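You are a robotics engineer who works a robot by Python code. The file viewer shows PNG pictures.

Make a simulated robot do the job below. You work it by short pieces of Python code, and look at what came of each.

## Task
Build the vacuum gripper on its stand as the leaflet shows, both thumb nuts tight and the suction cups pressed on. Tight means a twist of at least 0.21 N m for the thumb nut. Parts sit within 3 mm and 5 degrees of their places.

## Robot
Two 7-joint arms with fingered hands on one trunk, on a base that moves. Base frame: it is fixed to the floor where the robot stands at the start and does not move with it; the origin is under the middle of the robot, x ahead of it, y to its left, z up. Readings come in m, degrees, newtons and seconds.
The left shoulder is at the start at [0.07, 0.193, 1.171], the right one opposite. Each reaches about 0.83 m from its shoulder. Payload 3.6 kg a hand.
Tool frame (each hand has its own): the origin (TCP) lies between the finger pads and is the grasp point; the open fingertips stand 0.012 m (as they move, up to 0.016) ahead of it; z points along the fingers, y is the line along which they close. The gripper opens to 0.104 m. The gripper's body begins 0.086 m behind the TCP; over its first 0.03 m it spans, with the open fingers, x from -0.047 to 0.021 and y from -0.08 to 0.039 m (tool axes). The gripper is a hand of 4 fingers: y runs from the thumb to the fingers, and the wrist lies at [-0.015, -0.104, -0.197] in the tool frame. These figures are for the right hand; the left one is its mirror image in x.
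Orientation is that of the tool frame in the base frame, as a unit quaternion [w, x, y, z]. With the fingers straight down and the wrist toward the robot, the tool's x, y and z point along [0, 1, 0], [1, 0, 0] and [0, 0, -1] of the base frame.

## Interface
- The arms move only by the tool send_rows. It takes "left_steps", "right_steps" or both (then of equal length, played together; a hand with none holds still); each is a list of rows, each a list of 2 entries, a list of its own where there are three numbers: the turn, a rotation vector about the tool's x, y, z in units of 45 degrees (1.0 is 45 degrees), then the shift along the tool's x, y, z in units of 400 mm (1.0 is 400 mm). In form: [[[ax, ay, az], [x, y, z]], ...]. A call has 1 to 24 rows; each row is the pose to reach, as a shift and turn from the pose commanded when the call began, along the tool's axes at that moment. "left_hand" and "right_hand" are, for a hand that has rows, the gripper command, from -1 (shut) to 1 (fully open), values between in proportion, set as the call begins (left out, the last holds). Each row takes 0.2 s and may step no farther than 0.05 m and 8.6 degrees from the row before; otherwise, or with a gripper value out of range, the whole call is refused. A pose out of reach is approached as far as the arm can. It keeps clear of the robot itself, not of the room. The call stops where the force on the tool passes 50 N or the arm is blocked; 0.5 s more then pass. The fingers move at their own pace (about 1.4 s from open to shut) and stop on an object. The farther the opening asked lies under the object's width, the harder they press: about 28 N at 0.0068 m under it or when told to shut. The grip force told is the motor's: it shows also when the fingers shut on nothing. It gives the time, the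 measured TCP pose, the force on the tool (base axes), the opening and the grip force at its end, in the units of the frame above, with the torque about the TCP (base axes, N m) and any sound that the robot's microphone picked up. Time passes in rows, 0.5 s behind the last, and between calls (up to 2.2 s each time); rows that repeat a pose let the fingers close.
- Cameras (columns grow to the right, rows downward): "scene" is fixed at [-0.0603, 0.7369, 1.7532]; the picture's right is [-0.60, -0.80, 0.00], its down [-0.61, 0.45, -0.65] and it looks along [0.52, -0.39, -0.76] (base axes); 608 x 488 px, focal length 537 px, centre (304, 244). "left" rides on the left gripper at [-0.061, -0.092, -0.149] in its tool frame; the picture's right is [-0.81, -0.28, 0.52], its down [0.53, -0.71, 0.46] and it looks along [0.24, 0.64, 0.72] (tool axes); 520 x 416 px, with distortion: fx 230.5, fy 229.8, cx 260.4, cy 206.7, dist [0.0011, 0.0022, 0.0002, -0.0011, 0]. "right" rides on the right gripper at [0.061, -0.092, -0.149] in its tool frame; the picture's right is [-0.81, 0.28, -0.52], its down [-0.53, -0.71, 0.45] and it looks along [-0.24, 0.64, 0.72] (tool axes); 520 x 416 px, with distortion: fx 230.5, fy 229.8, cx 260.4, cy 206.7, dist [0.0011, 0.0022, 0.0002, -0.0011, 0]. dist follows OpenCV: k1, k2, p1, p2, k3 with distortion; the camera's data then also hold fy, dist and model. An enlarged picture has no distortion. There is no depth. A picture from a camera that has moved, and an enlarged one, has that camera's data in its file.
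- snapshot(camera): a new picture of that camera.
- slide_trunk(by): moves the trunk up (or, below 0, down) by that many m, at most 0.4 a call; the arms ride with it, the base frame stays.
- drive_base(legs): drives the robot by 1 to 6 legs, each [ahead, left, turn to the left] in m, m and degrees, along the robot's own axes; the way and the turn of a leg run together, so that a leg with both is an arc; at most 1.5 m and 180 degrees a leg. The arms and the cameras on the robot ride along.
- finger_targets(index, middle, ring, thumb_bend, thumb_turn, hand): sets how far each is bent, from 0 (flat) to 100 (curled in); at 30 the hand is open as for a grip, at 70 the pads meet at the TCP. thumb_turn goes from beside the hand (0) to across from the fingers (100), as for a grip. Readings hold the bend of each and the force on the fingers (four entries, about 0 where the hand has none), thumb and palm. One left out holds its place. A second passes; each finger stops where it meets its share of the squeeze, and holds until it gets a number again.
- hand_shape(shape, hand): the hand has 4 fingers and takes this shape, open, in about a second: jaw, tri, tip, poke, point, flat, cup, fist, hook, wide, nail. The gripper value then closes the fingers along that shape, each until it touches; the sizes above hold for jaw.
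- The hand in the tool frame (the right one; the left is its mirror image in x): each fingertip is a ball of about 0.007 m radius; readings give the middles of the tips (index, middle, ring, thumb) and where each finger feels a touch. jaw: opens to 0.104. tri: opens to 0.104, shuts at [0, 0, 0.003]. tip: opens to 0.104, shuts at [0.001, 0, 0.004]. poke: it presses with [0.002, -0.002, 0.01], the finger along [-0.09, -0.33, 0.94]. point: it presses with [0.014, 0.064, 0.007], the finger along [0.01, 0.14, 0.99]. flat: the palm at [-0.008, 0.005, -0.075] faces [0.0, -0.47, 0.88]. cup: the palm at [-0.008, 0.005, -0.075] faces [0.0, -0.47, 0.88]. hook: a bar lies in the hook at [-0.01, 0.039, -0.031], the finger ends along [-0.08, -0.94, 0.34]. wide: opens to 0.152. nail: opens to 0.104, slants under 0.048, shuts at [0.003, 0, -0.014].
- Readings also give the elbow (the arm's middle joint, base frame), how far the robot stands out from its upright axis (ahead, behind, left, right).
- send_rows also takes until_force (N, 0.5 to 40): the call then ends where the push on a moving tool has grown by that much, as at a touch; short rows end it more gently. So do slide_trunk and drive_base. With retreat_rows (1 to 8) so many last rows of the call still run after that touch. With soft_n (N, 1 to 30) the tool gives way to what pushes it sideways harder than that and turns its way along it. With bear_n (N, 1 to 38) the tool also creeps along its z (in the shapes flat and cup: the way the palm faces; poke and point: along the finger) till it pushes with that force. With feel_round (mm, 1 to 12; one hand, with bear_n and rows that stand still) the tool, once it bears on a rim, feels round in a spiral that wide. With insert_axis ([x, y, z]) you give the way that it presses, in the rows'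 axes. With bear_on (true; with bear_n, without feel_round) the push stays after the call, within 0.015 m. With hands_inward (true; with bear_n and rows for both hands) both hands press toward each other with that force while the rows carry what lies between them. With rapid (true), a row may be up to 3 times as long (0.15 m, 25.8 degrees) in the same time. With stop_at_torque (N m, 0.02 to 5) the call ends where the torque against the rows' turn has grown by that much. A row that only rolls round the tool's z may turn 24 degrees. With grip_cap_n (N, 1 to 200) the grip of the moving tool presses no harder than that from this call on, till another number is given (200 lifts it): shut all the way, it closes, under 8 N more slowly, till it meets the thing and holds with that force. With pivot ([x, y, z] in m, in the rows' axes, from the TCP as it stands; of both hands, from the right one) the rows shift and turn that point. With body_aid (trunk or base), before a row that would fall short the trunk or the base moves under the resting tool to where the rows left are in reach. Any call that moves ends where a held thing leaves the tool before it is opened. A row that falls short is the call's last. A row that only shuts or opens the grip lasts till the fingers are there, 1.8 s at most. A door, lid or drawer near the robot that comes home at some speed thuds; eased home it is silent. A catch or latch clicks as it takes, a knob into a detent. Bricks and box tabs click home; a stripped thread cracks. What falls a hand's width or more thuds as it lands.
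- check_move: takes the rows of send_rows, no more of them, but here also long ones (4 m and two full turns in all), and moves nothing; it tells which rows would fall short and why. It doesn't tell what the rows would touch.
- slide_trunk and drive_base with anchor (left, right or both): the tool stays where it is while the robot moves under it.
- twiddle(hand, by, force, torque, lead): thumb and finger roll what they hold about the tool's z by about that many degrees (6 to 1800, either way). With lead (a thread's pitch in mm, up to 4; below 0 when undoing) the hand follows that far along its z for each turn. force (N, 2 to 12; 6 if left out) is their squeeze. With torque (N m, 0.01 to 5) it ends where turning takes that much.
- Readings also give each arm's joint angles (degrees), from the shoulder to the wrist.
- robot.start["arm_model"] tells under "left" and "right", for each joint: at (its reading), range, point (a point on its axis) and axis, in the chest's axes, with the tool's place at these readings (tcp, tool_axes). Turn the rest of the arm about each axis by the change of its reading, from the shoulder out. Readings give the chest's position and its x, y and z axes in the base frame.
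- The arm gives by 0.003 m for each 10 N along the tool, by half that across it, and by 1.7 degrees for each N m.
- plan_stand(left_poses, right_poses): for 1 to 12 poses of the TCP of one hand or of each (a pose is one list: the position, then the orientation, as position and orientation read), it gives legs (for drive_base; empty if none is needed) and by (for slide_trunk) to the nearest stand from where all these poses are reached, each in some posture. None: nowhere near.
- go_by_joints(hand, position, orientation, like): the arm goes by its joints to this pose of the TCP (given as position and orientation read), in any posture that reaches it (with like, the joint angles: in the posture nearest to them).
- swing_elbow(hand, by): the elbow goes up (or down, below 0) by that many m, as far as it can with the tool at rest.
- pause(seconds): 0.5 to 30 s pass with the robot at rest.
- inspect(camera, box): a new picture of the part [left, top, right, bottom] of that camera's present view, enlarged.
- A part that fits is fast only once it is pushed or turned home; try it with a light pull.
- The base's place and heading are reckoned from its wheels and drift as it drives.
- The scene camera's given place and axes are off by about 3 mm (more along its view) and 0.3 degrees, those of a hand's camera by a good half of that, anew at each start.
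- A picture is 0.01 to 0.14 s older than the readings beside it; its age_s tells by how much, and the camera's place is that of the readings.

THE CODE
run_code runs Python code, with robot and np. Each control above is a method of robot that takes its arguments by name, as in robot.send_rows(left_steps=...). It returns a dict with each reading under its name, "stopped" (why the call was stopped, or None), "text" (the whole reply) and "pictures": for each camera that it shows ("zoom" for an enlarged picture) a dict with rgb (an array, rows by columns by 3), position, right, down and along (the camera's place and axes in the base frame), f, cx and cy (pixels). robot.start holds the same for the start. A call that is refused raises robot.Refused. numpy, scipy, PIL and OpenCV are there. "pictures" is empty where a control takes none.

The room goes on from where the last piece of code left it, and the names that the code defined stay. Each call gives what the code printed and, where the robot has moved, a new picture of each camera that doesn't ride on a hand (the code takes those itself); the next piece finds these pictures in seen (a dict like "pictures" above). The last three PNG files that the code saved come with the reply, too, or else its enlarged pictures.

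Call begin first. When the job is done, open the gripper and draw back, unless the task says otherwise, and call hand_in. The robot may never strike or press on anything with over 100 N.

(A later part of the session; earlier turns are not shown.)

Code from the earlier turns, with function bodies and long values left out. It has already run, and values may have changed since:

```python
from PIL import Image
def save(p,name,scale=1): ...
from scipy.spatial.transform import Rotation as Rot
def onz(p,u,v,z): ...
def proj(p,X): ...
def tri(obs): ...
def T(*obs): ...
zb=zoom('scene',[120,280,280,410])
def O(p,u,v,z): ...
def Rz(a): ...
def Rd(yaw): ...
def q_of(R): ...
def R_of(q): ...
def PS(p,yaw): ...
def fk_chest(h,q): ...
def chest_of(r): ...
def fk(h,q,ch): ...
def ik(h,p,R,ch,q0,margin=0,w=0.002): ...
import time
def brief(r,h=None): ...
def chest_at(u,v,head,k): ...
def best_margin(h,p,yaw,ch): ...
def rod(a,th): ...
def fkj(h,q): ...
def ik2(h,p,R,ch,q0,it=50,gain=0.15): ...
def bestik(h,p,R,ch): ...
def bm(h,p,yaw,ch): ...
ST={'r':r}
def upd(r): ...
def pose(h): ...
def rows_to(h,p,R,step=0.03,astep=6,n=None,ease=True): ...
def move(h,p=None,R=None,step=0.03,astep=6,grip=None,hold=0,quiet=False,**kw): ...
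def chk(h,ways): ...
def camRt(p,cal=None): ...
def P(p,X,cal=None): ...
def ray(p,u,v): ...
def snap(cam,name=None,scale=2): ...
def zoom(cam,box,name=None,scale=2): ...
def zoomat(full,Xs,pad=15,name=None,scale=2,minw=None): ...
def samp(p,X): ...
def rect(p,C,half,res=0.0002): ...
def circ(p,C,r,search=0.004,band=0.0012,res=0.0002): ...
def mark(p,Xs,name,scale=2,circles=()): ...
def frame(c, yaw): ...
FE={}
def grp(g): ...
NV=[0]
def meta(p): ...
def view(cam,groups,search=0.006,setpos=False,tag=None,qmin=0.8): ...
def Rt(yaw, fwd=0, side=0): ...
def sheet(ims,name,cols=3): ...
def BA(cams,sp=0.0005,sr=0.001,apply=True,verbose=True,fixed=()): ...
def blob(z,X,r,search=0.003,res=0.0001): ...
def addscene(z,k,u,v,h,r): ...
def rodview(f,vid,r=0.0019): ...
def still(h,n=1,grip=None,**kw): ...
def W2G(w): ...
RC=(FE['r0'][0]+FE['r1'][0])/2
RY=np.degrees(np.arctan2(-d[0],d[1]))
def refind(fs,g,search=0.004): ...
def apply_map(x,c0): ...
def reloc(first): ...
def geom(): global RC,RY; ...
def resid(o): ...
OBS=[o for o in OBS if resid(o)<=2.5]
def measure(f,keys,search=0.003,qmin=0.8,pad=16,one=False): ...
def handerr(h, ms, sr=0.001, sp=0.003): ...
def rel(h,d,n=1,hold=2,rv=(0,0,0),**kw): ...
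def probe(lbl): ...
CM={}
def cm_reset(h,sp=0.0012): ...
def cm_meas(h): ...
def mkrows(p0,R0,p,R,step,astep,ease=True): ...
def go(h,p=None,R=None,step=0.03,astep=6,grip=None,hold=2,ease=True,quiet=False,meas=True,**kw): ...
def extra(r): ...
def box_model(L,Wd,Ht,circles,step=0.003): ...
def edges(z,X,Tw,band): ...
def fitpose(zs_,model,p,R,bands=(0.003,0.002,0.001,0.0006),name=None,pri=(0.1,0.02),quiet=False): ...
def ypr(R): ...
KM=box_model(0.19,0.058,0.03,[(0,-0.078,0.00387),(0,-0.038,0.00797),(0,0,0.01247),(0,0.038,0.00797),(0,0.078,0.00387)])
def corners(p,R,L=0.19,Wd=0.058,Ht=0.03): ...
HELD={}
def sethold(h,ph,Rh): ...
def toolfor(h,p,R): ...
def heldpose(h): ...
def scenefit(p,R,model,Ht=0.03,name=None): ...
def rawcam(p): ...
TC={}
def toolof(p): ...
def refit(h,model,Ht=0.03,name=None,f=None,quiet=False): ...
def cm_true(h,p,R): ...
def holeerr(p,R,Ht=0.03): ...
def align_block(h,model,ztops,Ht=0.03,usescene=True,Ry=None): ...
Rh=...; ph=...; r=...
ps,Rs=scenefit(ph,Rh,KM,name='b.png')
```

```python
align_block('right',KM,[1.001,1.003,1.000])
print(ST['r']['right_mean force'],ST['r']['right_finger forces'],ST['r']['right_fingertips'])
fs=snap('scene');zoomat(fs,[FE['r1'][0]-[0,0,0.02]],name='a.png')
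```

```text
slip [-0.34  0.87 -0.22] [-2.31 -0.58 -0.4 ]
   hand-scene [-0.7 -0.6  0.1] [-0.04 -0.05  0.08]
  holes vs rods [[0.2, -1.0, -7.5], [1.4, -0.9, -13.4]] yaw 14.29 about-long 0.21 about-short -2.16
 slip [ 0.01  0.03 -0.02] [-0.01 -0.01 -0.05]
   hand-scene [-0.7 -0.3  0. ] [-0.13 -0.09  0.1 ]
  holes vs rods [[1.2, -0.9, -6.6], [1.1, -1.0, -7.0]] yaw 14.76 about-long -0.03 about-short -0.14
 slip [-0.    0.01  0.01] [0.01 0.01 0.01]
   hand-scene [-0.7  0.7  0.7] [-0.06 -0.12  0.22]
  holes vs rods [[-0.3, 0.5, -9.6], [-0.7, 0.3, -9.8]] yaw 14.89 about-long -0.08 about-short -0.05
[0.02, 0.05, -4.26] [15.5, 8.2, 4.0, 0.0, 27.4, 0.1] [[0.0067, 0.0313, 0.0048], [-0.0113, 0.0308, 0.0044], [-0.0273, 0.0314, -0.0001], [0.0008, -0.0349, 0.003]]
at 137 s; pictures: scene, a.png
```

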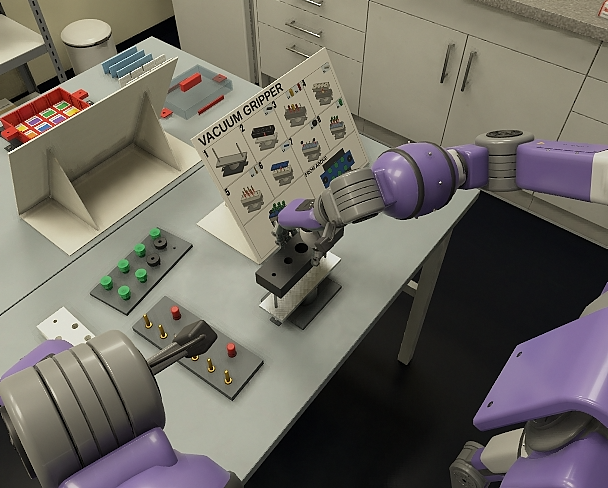

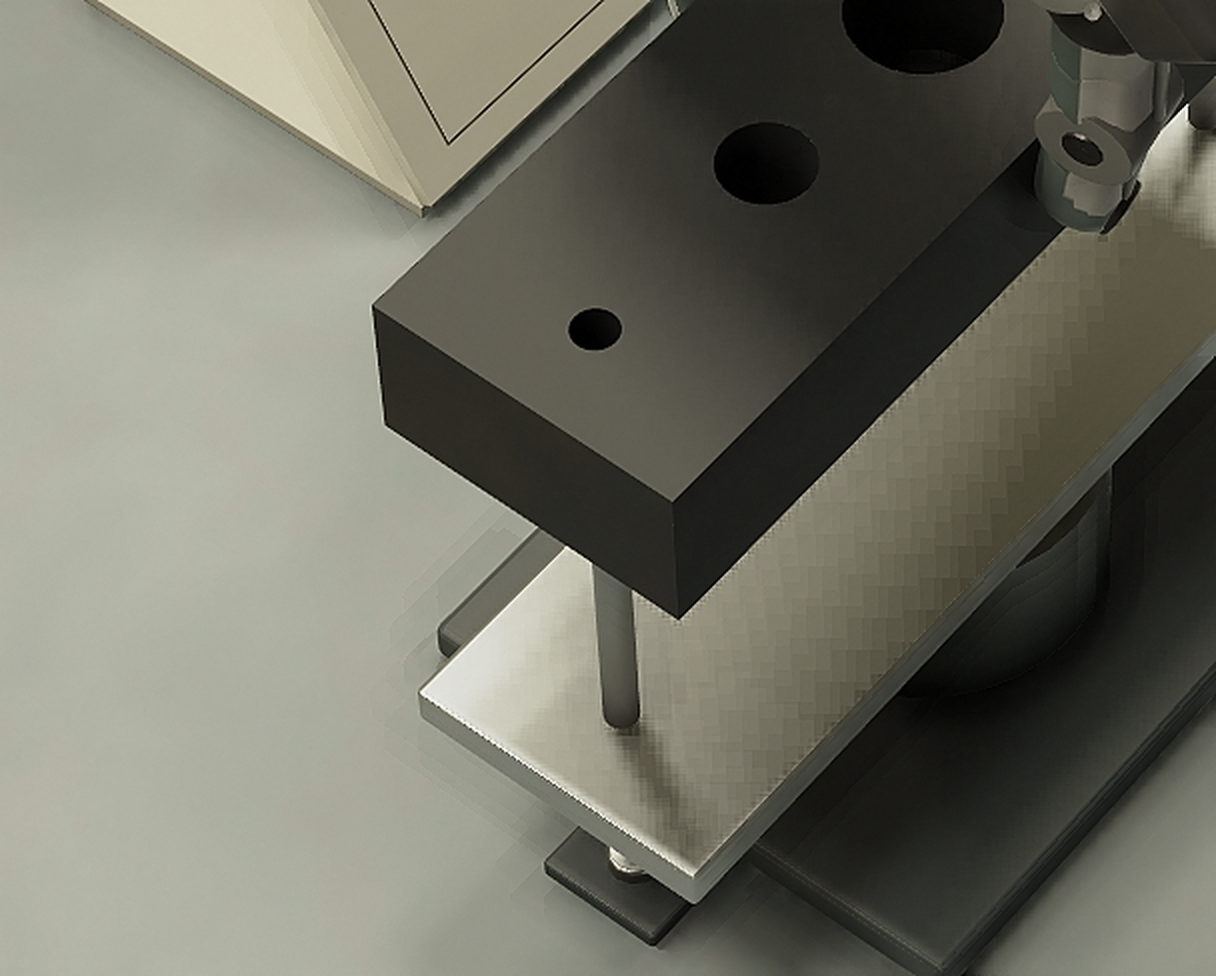

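```python
def stepdown(h,model,zs_,Ht=0.03,off=(0.0003,0,0),tiltmax=1.3,Ry=None):
    Ry=Rz(RY) if Ry is None else Ry
    for zt in zs_:
        r=go(h,*toolfor(h,np.array([RC[0],RC[1],zt])+off,Ry),step=0.0015,ease=False,meas=False,hold=3,quiet=True,until_force=5)
        f,ph,Rh=refit(h,model,Ht,quiet=True);print('  ',zt,holeerr(ph,Rh,Ht),ypr(Rh),r.get(h+'_mean force',r[h+'_contact_force']),r[h+'_torque'])
        if r['stopped'] or abs(np.degrees(np.arcsin(Rh[2,1])))>tiltmax: return False
    return True
ok=stepdown('right',KM,[0.9975,0.9955,0.9935,0.9915,0.989,0.985]);print(ok)
Image.new('RGB',(8,8)).save('n.png')
```

```text
slip [ 0.01  0.01 -0.03] [-0.01 -0.   -0.01]
   0.9975 [[-0.2, 0.9, -12.1], [-0.2, 0.9, -12.1]] yaw 14.73 about-long -0.05 about-short 0.00 [0.21, -0.03, -4.03] [0.02, -0.01, 0.0]
 slip [ 0.01 -0.02  0.1 ] [-0.13 -0.04  0.01]
   0.9955 [[0.7, -0.2, -13.9], [0.6, -0.3, -14.5]] yaw 14.77 about-long 0.03 about-short -0.23 [0.1, -0.11, -3.12] [0.02, 0.02, -0.01]
 slip [-0.03  0.02 -0.1 ] [ 0.11  0.02 -0.03]
   0.9935 [[1.4, -0.6, -15.7], [1.2, -0.7, -15.9]] yaw 14.80 about-long -0.13 about-short -0.06 [0.05, -0.08, -4.35] [0.03, -0.04, 0.0]
 slip [-0.16 -0.03  0.15] [-0.43 -0.34 -0.37]
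   0.9915 [[-0.4, 0.3, -17.8], [0.5, 0.4, -19.3]] yaw 14.41 about-long -0.19 about-short -0.53 [-0.02, -0.12, -4.15] [0.01, 0.0, 0.0]
 slip [-0.02  0.01 -0.02] [-0.01 -0.01 -0.03]
   0.989 [[0.0, 0.6, -20.6], [-0.5, 0.4, -20.6]] yaw 14.92 about-long 0.25 about-short -0.01 [0.19, 0.07, -3.86] [0.02, -0.01, 0.01]
 slip [-0. -0. -0.] [-0.    0.02  0.  ]
   0.985 [[-0.6, 1.2, -24.7], [-0.8, 1.0, -24.7]] yaw 14.82 about-long 0.28 about-short -0.01 [0.36, -0.08, -4.2] [0.02, 0.0, 0.01]
True
at 144 s; pictures: scene, n.png
```

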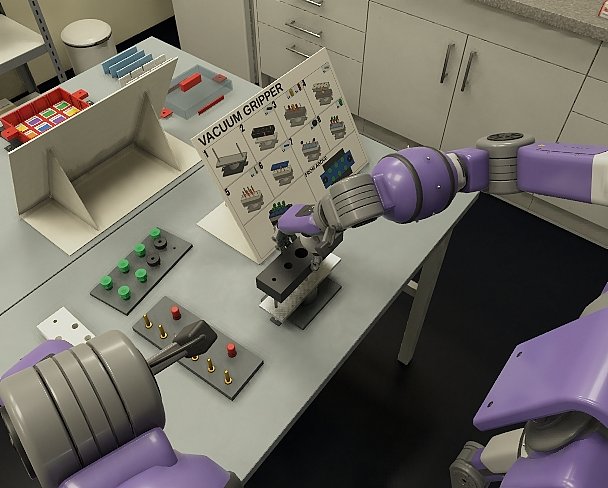

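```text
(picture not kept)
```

```python
ok=stepdown('right',KM,[0.975,0.962,0.95,0.94,0.932]);print(ok)
if ok:
    r=go('right',*toolfor('right',(RC[0],RC[1],0.923),Rz(RY)),step=0.001,ease=False,until_force=4,meas=False)
    f,ph,Rh=refit('right',KM);print(ph,holeerr(ph,Rh),ypr(Rh))
ps,Rs=scenefit(ph,Rh,KM,name='b.png');print(ps,holeerr(ps,Rs),ypr(Rs))
```

```text
slip [ 0.19 -0.3  -0.04] [0.48 0.24 0.14]
   0.975 [[-0.0, 0.1, -36.1], [-0.8, -0.1, -34.5]] yaw 15.05 about-long 0.36 about-short 0.59 [0.3, 0.05, -4.03] [0.0, 0.01, 0.02]
 slip [-0.01 -0.04 -0.01] [-0.05  0.02 -0.03]
   0.962 [[-1.2, -0.2, -47.6], [-1.8, -0.4, -47.1]] yaw 14.94 about-long 0.11 about-short 0.19 [-0.13, 0.28, -4.29] [0.0, -0.01, 0.0]
 slip [-0.04  0.05 -0.  ] [ 0.04 -0.    0.04]
   0.95 [[-0.1, -0.2, -60.5], [-0.6, -0.4, -60.0]] yaw 14.94 about-long 0.08 about-short 0.19 [-0.26, -0.21, -4.03] [0.01, -0.02, 0.02]
 slip [-0.   -0.01 -0.01] [-0.01 -0.01 -0.02]
   0.94 [[0.7, 1.3, -70.0], [-0.3, 1.0, -69.8]] yaw 15.12 about-long 0.12 about-short 0.07 [0.32, 0.19, -4.31] [0.01, 0.01, 0.0]
 slip [-0.07 -0.17  0.14] [-0.09  0.23  0.13]
   0.932 [[-0.3, 0.5, -78.4], [-1.5, 0.1, -78.0]] yaw 15.19 about-long 0.35 about-short 0.14 [0.86, -0.72, -4.97] [0.01, 0.0, -0.04]
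True
right [0.4473 0.3584 0.919 ] d=[-1.7 -1.   4.7] 0.4deg F=[0.3, -0.6, -1.3] M=[-0.02, 0.0, 0.0] w=0.0441 gf=27.7 q=[63, 21, -76, 91, -157, 76, -111] STOP: stopped in row 8 (right hand): the force on the tool changed by as much as was asked; the commanded pose now lies on the row's line, as far along as the tool got
fit: 256/298 inliers, rms 0.043 mm
 slip [0.04 0.19 0.02] [-0.17 -0.34 -0.09]
[0.4478 0.3553 0.9279] [[-0.2, 0.2, -81.7], [-1.2, -0.1, -82.4]] yaw 15.10 about-long 0.06 about-short -0.26
fit: 257/351 inliers, rms 0.053 mm
[0.4484 0.3552 0.9278] [[0.1, -0.0, -81.8], [-0.2, -0.2, -82.5]] yaw 14.84 about-long 0.05 about-short -0.25
at 157 s; pictures: scene, b.png
```

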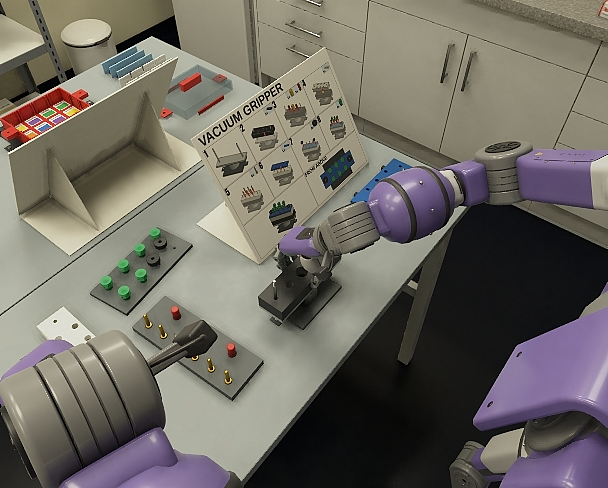

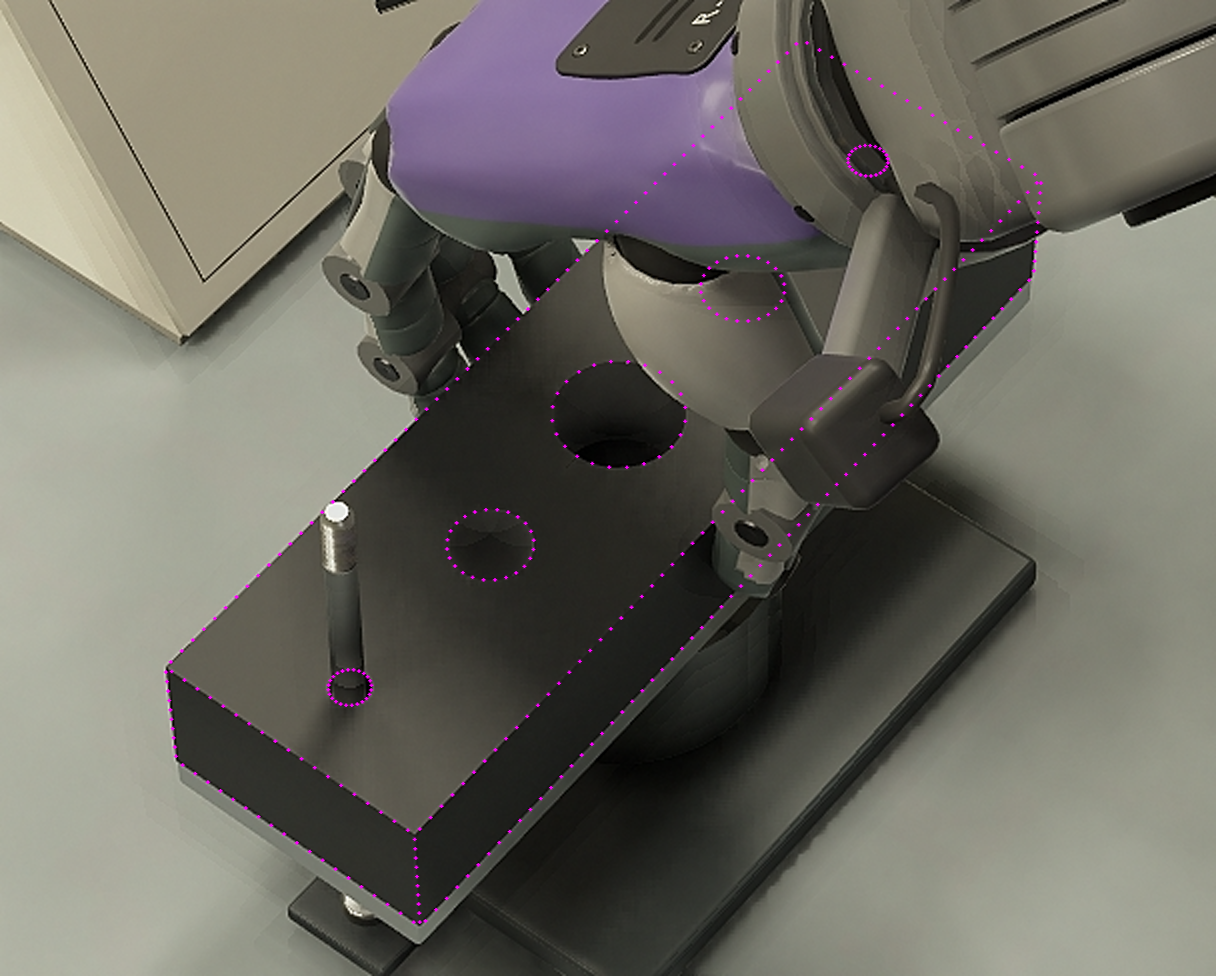

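```python
r=still('right',3,W2G(0.078));print(r['right_grip_width'],r['right_mean force'],extra(r))
p=CM['right']['p'];go('right',(p[0],p[1],1.05),None,step=0.02)
go('right',(0.45,0.17,1.06),Rt(40))
pk,Rk=scenefit(ps,Rs,KM,name='b.png');print(pk,holeerr(pk,Rk),ypr(Rk))
f=snap('right');z=zoomat(f,corners(pk,Rk),pad=8);p2,R2=fitpose([z],KM,pk,Rk,name='a.png');print(p2,ypr(R2))
```

```text
0.0787 [0.13, 0.01, -0.29] ["right joints allow a turn about the tool's z of: [100.0, -50.0]"]
right [0.4487 0.3587 1.0513] d=[1.4 0.3 1.3] 0.0deg F=[-0.19, -0.55, -0.01] M=[0.03, 0.01, 0.01] w=0.0787 gf=0.0 q=[74, 23, -69, 102, -145, 91, -114]
right [0.4499 0.1712 1.0592] d=[-0.1  1.2 -0.8] 0.5deg F=[0.1, -0.14, 0.04] M=[-0.01, -0.05, -0.02] w=0.0787 gf=0.0 q=[68, 63, -61, 116, -119, 62, -151]
fit: 376/393 inliers, rms 0.036 mm
[0.4485 0.3552 0.9276] [[0.3, -0.0, -82.1], [-0.1, -0.2, -82.6]] yaw 14.88 about-long -0.01 about-short -0.17
fit: 363/394 inliers, rms 0.059 mm
[0.448  0.3556 0.9274] yaw 15.09 about-long -0.00 about-short -0.07
at 164 s; pictures: scene, b.png, a.png
```

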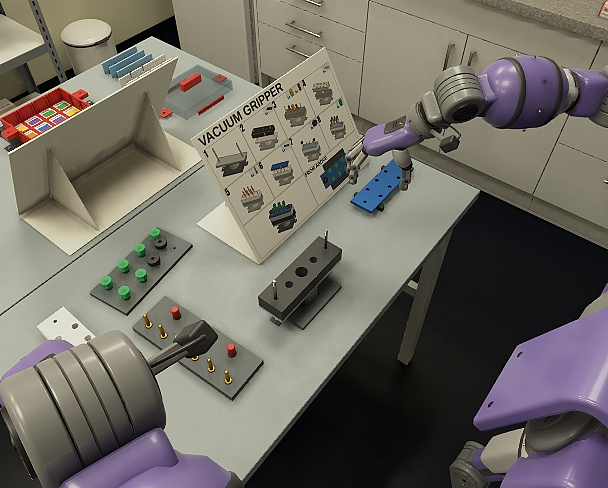

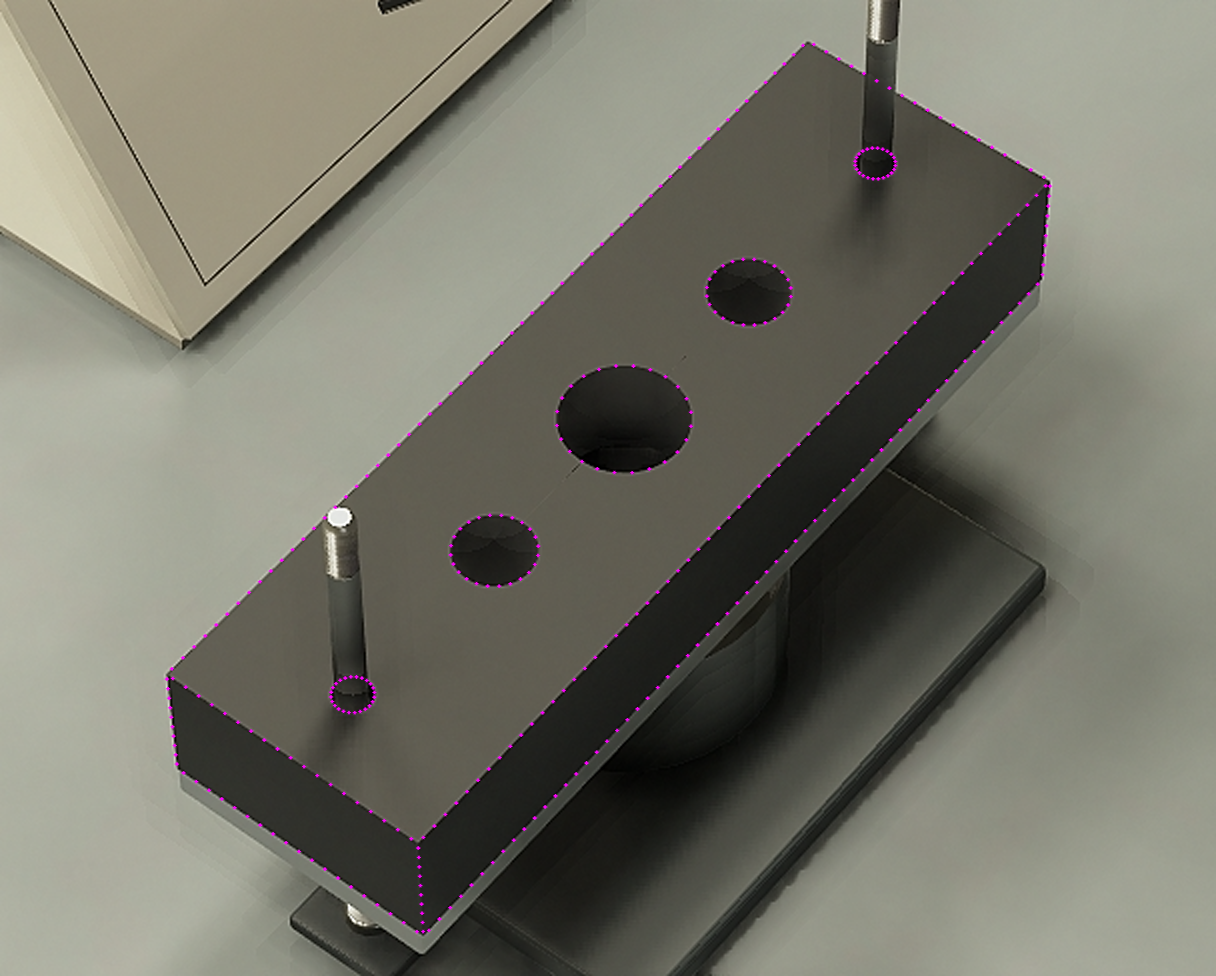

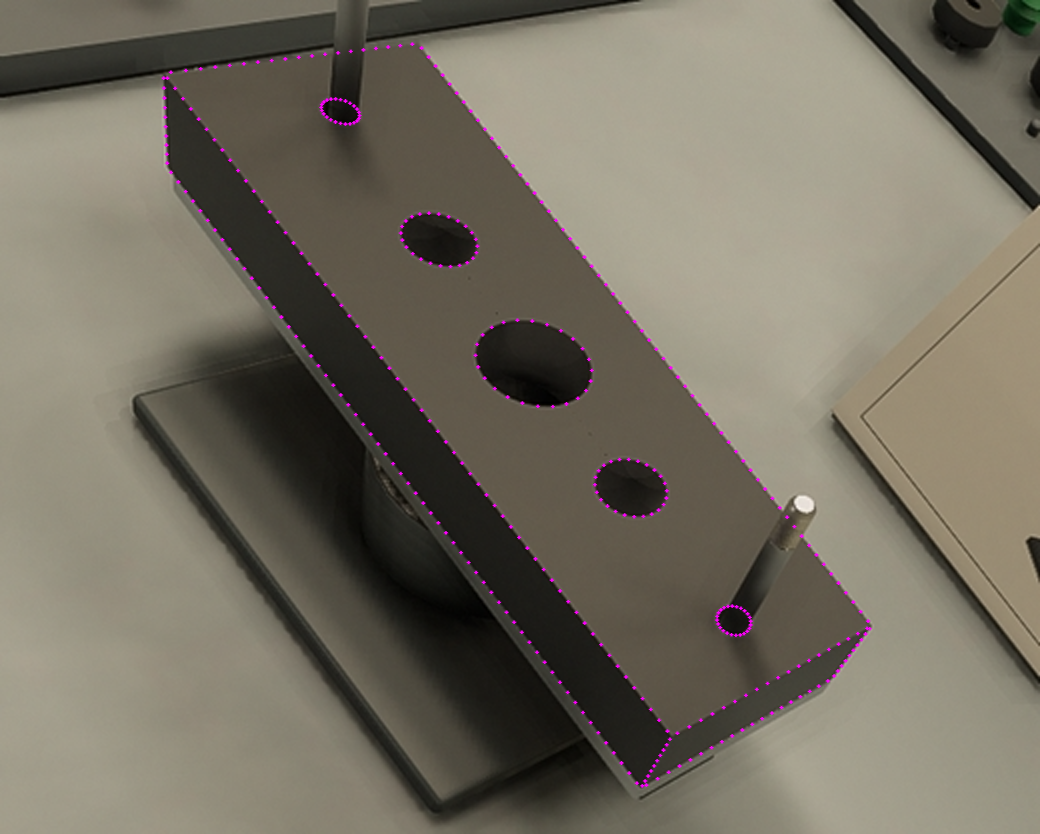

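```python
PK,RK=(pk+p2)/2,Rz(14.95);PK[:2]=pk[:2]
OBS=[o for o in OBS if o[2][0]!='k']+[(o[0],o[1],'Q'+o[2][1:],o[3]) for o in OBS if o[2][0]=='k']
for i,a in enumerate([-0.078,-0.038,0,0.038,0.078]):
    FE[f'Q{i}']=[FE[f'k{i}'][0].copy(),FE[f'k{i}'][1]]
    if i in(1,2,3): FE[f'k{i}']=[PK+RK@np.array([0,a,0]),[0,0.00797,0.01247,0.00797][i]]
    else: del FE[f'k{i}']
f=view('right','kwc');rodview(f,NV[0]);view('scene','k')
go('right',(0.42,0.02,1.08),Rt(35))
ch=chest_of(ST['r'])
tp=(0.36,0.64,1.2)
q,e,mg=ik2('left',tp,Rd(5),ch,[60,60,55,120,130,-80,110]);print(q,e,mg)
r=upd(robot.go_by_joints(hand='left',position=list(tp),orientation=q_of(Rd(5)),like=[float(a) for a in q]));brief(r,'left');cm_reset('left');print(r['left_elbow'])
f=snap('left','l.png')
```

```text
view 17 right ['k1', 'k2', 'k3', 'w1', 'w2', 'w3', 'w4', 'w5', 'w6', 'w7', 'c1', 'c2', 'c3', 'c4', 'c5']
r0 [-0.2  0.1  0. ] 104
r1 [-0.6 -0.4  0. ] 159
view 18 scene ['k1', 'k2', 'k3']
right [0.42   0.0196 1.0796] d=[ 0.  -0.4 -0.4] 0.1deg F=[-0.2, 0.15, -0.11] M=[0.01, 0.02, -0.02] w=0.0787 gf=0.0 q=[62, 92, -59, 121, -100, 47, -167]
[ 87.126   63.8801 -56.4799 106.6741  72.4915 -80.6697  29.1942] 1.24279777972227e-13 [ 82.874   83.1199  90.5201  37.3259  91.5085  34.3303 142.8058]
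t=168.0 stopped=None
 left: p=[0.3585, 0.6399, 1.2002] yaw=5.1 tilt=0.2 F=[-0.7, 0.6, 0.3] M=[-0.01, -0.02, 0.04] w=0.1037 gf=0.0 q=[85.9, 63.3, -54.5, 106.6, 71.8, -81.8, 29.0]
[0.0074, 0.7379, 1.2801]
at 168 s; pictures: scene, l.png
```

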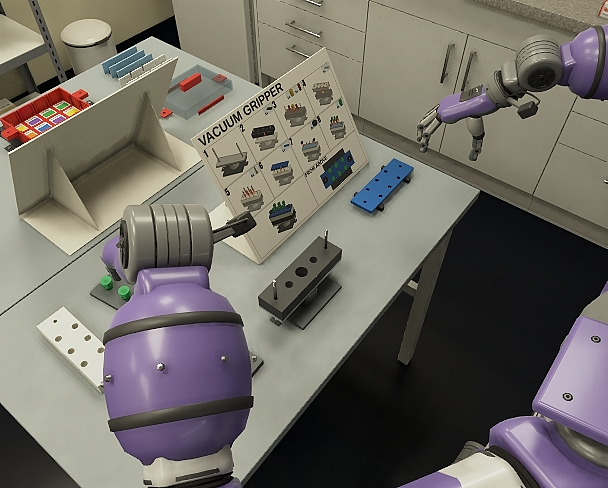

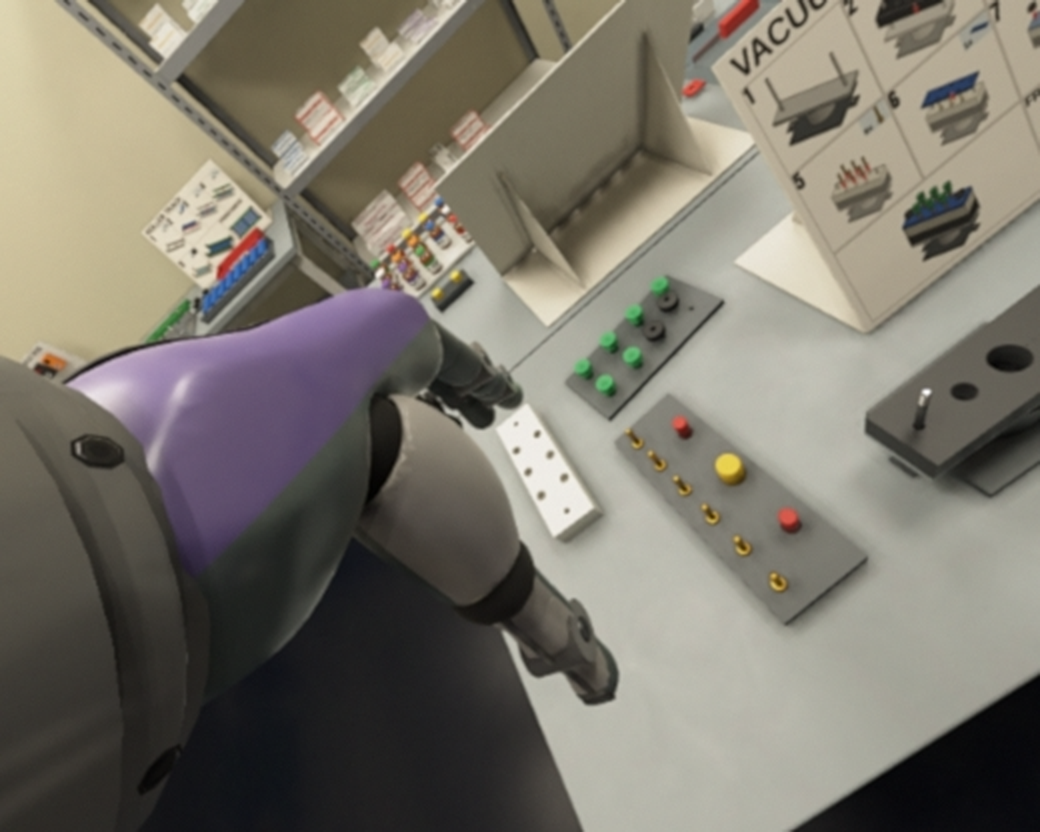

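```python
print(chk('left',[((0.45,0.58,1.05),0),((0.414,0.545,0.89),0),((0.414,0.545,1.05),0),((0.446,0.361,1.05),0),((0.446,0.361,0.94),0)]))
print(chk('left',[((0.45,0.58,1.05),15),((0.548,0.585,0.89),15),((0.548,0.585,1.05),15),((0.456,0.32,1.05),15),((0.456,0.32,0.94),15)]))
planL=[((0.47,0.80,1.03),Rt(10)),((0.50,0.80,0.99),Rt(-15)),((0.45,0.78,1.08),Rt(0,20)),((0.45,0.70,1.06),Rt(25,0,-20)),((0.48,0.66,1.05),Rt(-30,0,15)),((0.43,0.52,1.08),Rt(-10)),((0.42,0.44,1.06),Rt(10))]
print(chk('left',planL))
```

```text
every row is in reach
left fingertips at the last pose, as now bent (base frame): [[0.506, 0.354, 0.938], [0.507, 0.371, 0.937], [0.508, 0.388, 0.941], [0.389, 0.36, 0.939]]
every row is in reach
left fingertips at the last pose, as now bent (base frame): [[0.515, 0.328, 0.938], [0.512, 0.345, 0.937], [0.508, 0.362, 0.941], [0.401, 0.304, 0.939]]
left hand would fall short: row 2 (row 2: the arm is stretched; short by 0.029 m and 14.0 degrees; another posture of the arm reaches the last pose; with body_aid the robot looks for a place from which the rows are in reach)
left fingertips at the last pose, as now bent (base frame): [[0.48, 0.444, 1.058], [0.478, 0.461, 1.057], [0.476, 0.477, 1.061], [0.363, 0.429, 1.058]]
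at 168 s; pictures: scene
```

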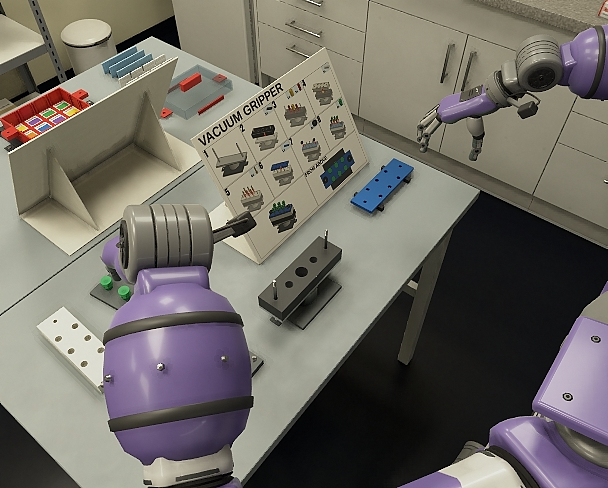

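```python
planL[1]=((0.46,0.76,1.0),Rt(-10))
print(chk('left',planL).split('\n')[0])
ims=[];FL=[]
f=view('left','wck',search=0.008);rodview(f,NV[0])
for p,R in planL:
    go('left',p,R,hold=3); f=view('left','wckb',search=0.006); rodview(f,NV[0]); ims.append(f['rgb'])
    FL.append(zoomat(f,[(0.37,0.58,0.9),(0.56,0.645,0.9),(0.55,0.585,0.88),(0.41,0.54,0.88)],pad=12))
sheet(ims,'s.png',3)
```

```text
every row is in reach
view 19 left ['w0', 'w1', 'w2', 'w3', 'w4', 'w5', 'w6', 'w7', 'c0', 'c1', 'c2', 'c3', 'c4', 'c5', 'k2', 'k3']
r1 [-3.7 -3.9  0. ] 136
left [0.4715 0.7994 1.0296] d=[ 1.5 -0.6 -0.4] 0.6deg F=[-0.05, 0.21, -0.2] M=[0.01, 0.0, 0.03] w=0.1037 gf=0.1 q=[78, 42, -55, 44, 71, -55, -9]
view 20 left ['w0', 'w1', 'w2', 'w3', 'w4', 'w5', 'w6', 'w7', 'c0', 'c1', 'c2', 'c3', 'c4', 'c5']
left [0.4617 0.7602 0.9997] d=[ 1.7  0.2 -0.3] 0.2deg F=[0.04, 0.05, -0.07] M=[-0.02, -0.02, 0.01] w=0.1037 gf=0.0 q=[73, 41, -51, 45, 81, -57, -33]
view 21 left ['w1', 'w3', 'w4', 'w6', 'w7', 'c1', 'c2', 'c3', 'c4', 'c5']
left [0.4491 0.7778 1.0805] d=[-0.9 -2.2  0.5] 0.2deg F=[-0.08, -0.27, 0.61] M=[0.03, 0.0, 0.02] w=0.1037 gf=0.0 q=[63, 58, -46, 73, 80, -39, -13]
view 22 left ['w0', 'w1', 'w2', 'w3', 'w4', 'w5', 'w6', 'w7', 'c1', 'c2', 'c3', 'c4', 'c5']
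left [0.451  0.6986 1.0607] d=[ 1.  -1.4  0.7] 0.3deg F=[-0.07, -0.28, 0.1] M=[0.0, -0.04, 0.0] w=0.1037 gf=0.1 q=[68, 53, -51, 78, 67, -56, 34]
view 23 left ['w1', 'w2', 'w3', 'w4', 'w5', 'w6', 'c0', 'c1', 'c2', 'c3', 'c4', 'c5']
left [0.4817 0.6601 1.0495] d=[ 1.7  0.1 -0.5] 0.2deg F=[-0.06, -0.25, 0.02] M=[0.01, 0.01, 0.02] w=0.1037 gf=0.1 q=[74, 44, -58, 72, 71, -57, -28]
view 24 left ['w1', 'w3', 'w4', 'c0', 'c1', 'c3', 'c4', 'c5']
r1 [-4.1 -4.1  0. ] 10
left [0.4297 0.5203 1.0791] d=[-0.3  0.3 -0.9] 0.2deg F=[-0.06, 0.0, -0.11] M=[-0.01, -0.01, 0.02] w=0.1037 gf=0.0 q=[73, 44, -59, 101, 58, -70, 25]
view 25 left ['w0', 'w1', 'w3', 'w4', 'w5', 'w6', 'w7', 'k1', 'k2', 'k3', 'b1', 'b7']
r0 [-4.1 -3.6  0. ] 33
r1 [-4.1 -1.8  0. ] 45
left [0.4196 0.4401 1.0598] d=[-0.4  0.1 -0.2] 0.2deg F=[0.2, 0.12, -0.22] M=[0.02, -0.02, -0.03] w=0.1037 gf=0.1 q=[72, 33, -64, 108, 38, -87, 59]
view 26 left ['w1', 'k1', 'k2', 'k3']
r0 [-2.4  1.3  0. ] 27
r1 [-2.7 -2.5  0. ] 95
at 184 s; pictures: scene, s.png
```

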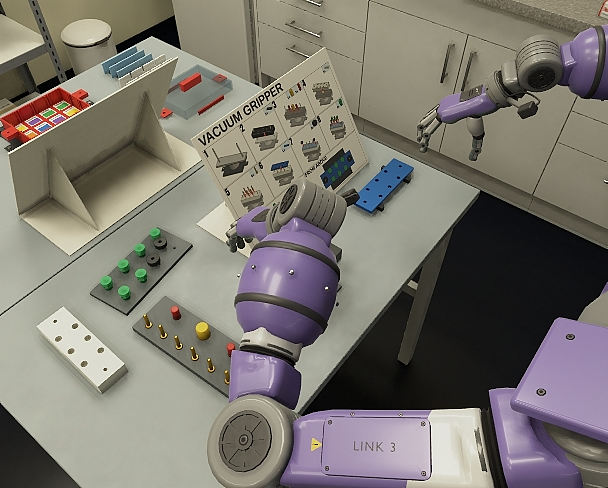

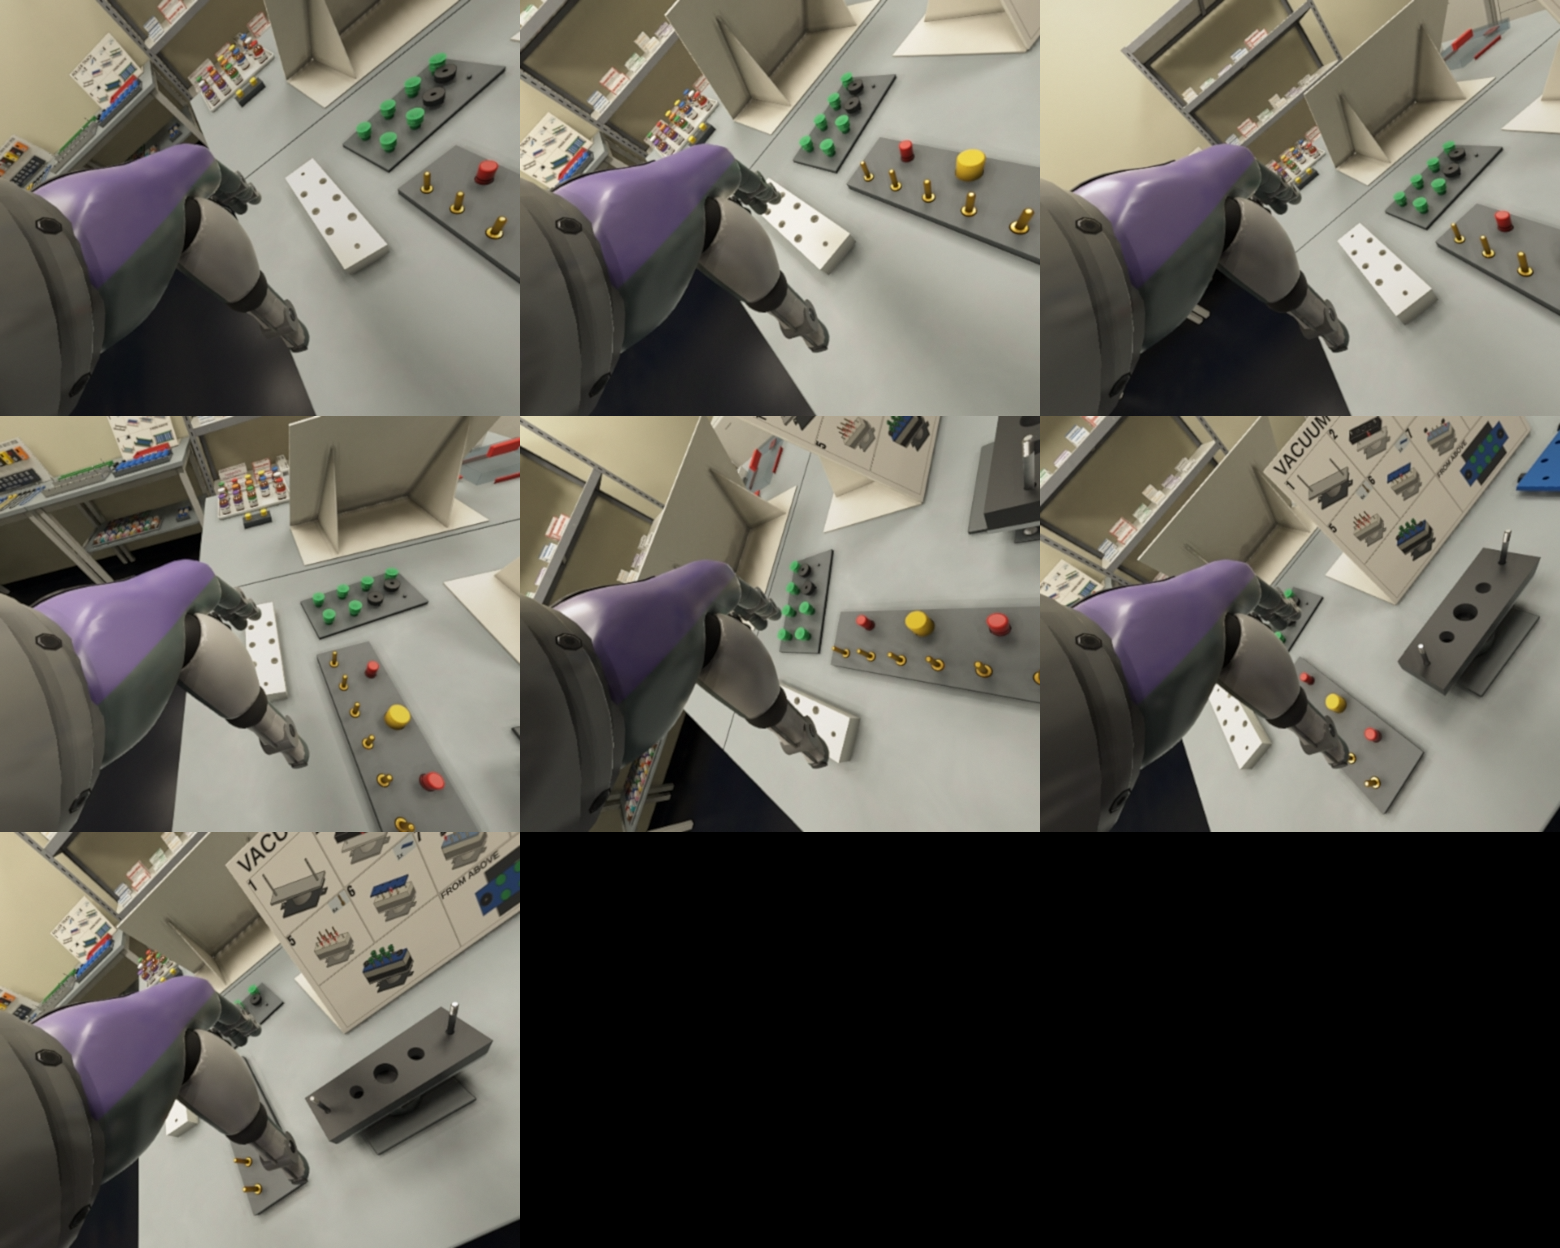

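```python
OBS=[o for o in OBS if not(o[1]['cam']=='left' and o[2][0]=='r')]
t0=time.time();sd=BA(['left','right','scene'],sp=0.0006,sr=0.0012,verbose=2);print(time.time()-t0)
for k in sd:
    if k[0] in 'rkwc': print(k,FE[k][0])
geom()
f=snap('left');rodview(f,NV[0])
save(FL[3],'a.png',2);save(FL[4],'b.png',2);save(zb,'c.png',2)
```

```text
rms mm 0.02106168145091318 max 0.07866011009221874
left [ 0.031  0.159 -0.002] [-2.03 -0.24  5.92] sd [0.064 0.056 0.054] [0.67 0.65 0.86]
right [ 0.105  0.061 -0.163] [-0.11  0.38 -0.55] sd [0.053 0.06  0.05 ] [0.61 0.59 0.77]
scene [0.031 0.406 0.281] [ 1.71 -1.9   3.43] sd [0.059 0.051 0.05 ] [1.05 1.2  1.18]
 view 1 [-0.01  0.    0.04] [-0.32 -0.13 -0.05]
 view 2 [ 0.02 -0.06  0.05] [ 0.02 -0.27  0.3 ]
 view 3 [-0.01  0.02  0.09] [-0.29  0.43  0.81]
 view 4 [-0.02  0.02  0.08] [0.44 0.22 0.35]
 view 5 [-0.03  0.   -0.06] [ 0.23 -0.44 -0.51]
 view 6 [-0.01  0.    0.02] [ 0.49  0.53 -0.17]
 view 8 [-0.05  0.01  0.03] [-0.65 -0.43  0.09]
 view 10 [-0.09  0.03  0.05] [-0.07  0.18  1.44]
 view 11 [-0.06  0.03  0.03] [-0.37 -1.19 -0.84]
 view 12 [ 0.09  0.01 -0.02] [0.37 0.57 0.24]
 view 14 [ 0.03 -0.03 -0.07] [ 1.44  0.03 -0.32]
 view 15 [-0.02  0.02 -0.05] [-0.54 -0.05 -0.53]
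 view 16 [ 0.03  0.04 -0.14] [-0.88  0.42 -0.42]
 view 17 [ 0.07 -0.06 -0.07] [-0.13 -0.2   0.09]
 view 19 [-0.04  0.01  0.04] [-0.38  0.2   0.66]
 view 20 [ 0.01 -0.04 -0.05] [ 0.35 -0.4   0.24]
 view 21 [ 0.01 -0.02 -0.01] [0.04 1.01 0.16]
 view 22 [-0.04  0.02  0.02] [-0.53 -0.69  0.05]
 view 23 [ 0.   -0.04 -0.01] [0.29 0.03 0.19]
 view 24 [0.02 0.01 0.01] [ 0.55  0.5  -0.4 ]
 view 25 [0.01 0.01 0.01] [ 1.13 -0.83 -0.06]
 view 26 [ 0.02  0.02 -0.02] [-0.7   0.29 -1.22]
18.78567337989807
r0 [0.4672 0.2795 0.9802]
r1 [0.4274 0.4301 0.9801]
w0 [0.6641 0.7772 0.8797]
w1 [0.5121 0.7426 0.8798]
w2 [0.631  0.7513 0.8797]
w3 [0.5921 0.7424 0.8798]
w4 [0.5531 0.7335 0.8798]
w5 [0.623  0.7863 0.8797]
w6 [0.5841 0.7774 0.8797]
w7 [0.5451 0.7686 0.8797]
c0 [0.7528 0.5229 0.8831]
c1 [0.7327 0.5689 0.883 ]
c2 [0.7135 0.6151 0.883 ]
c3 [0.6944 0.6612 0.8829]
c4 [0.6693 0.5967 0.883 ]
c5 [0.6502 0.6429 0.8829]
k1 [0.4568 0.3183 0.9283]
k2 [0.447  0.3549 0.9282]
k3 [0.4372 0.3916 0.9282]
stand [0.4473 0.3548 0.9801] 14.793249056207868
r0 [ 1.6 -1.   0. ] 113
r1 [1.2 0.1 0. ] 94
at 184 s; pictures: a.png, b.png, c.png
```

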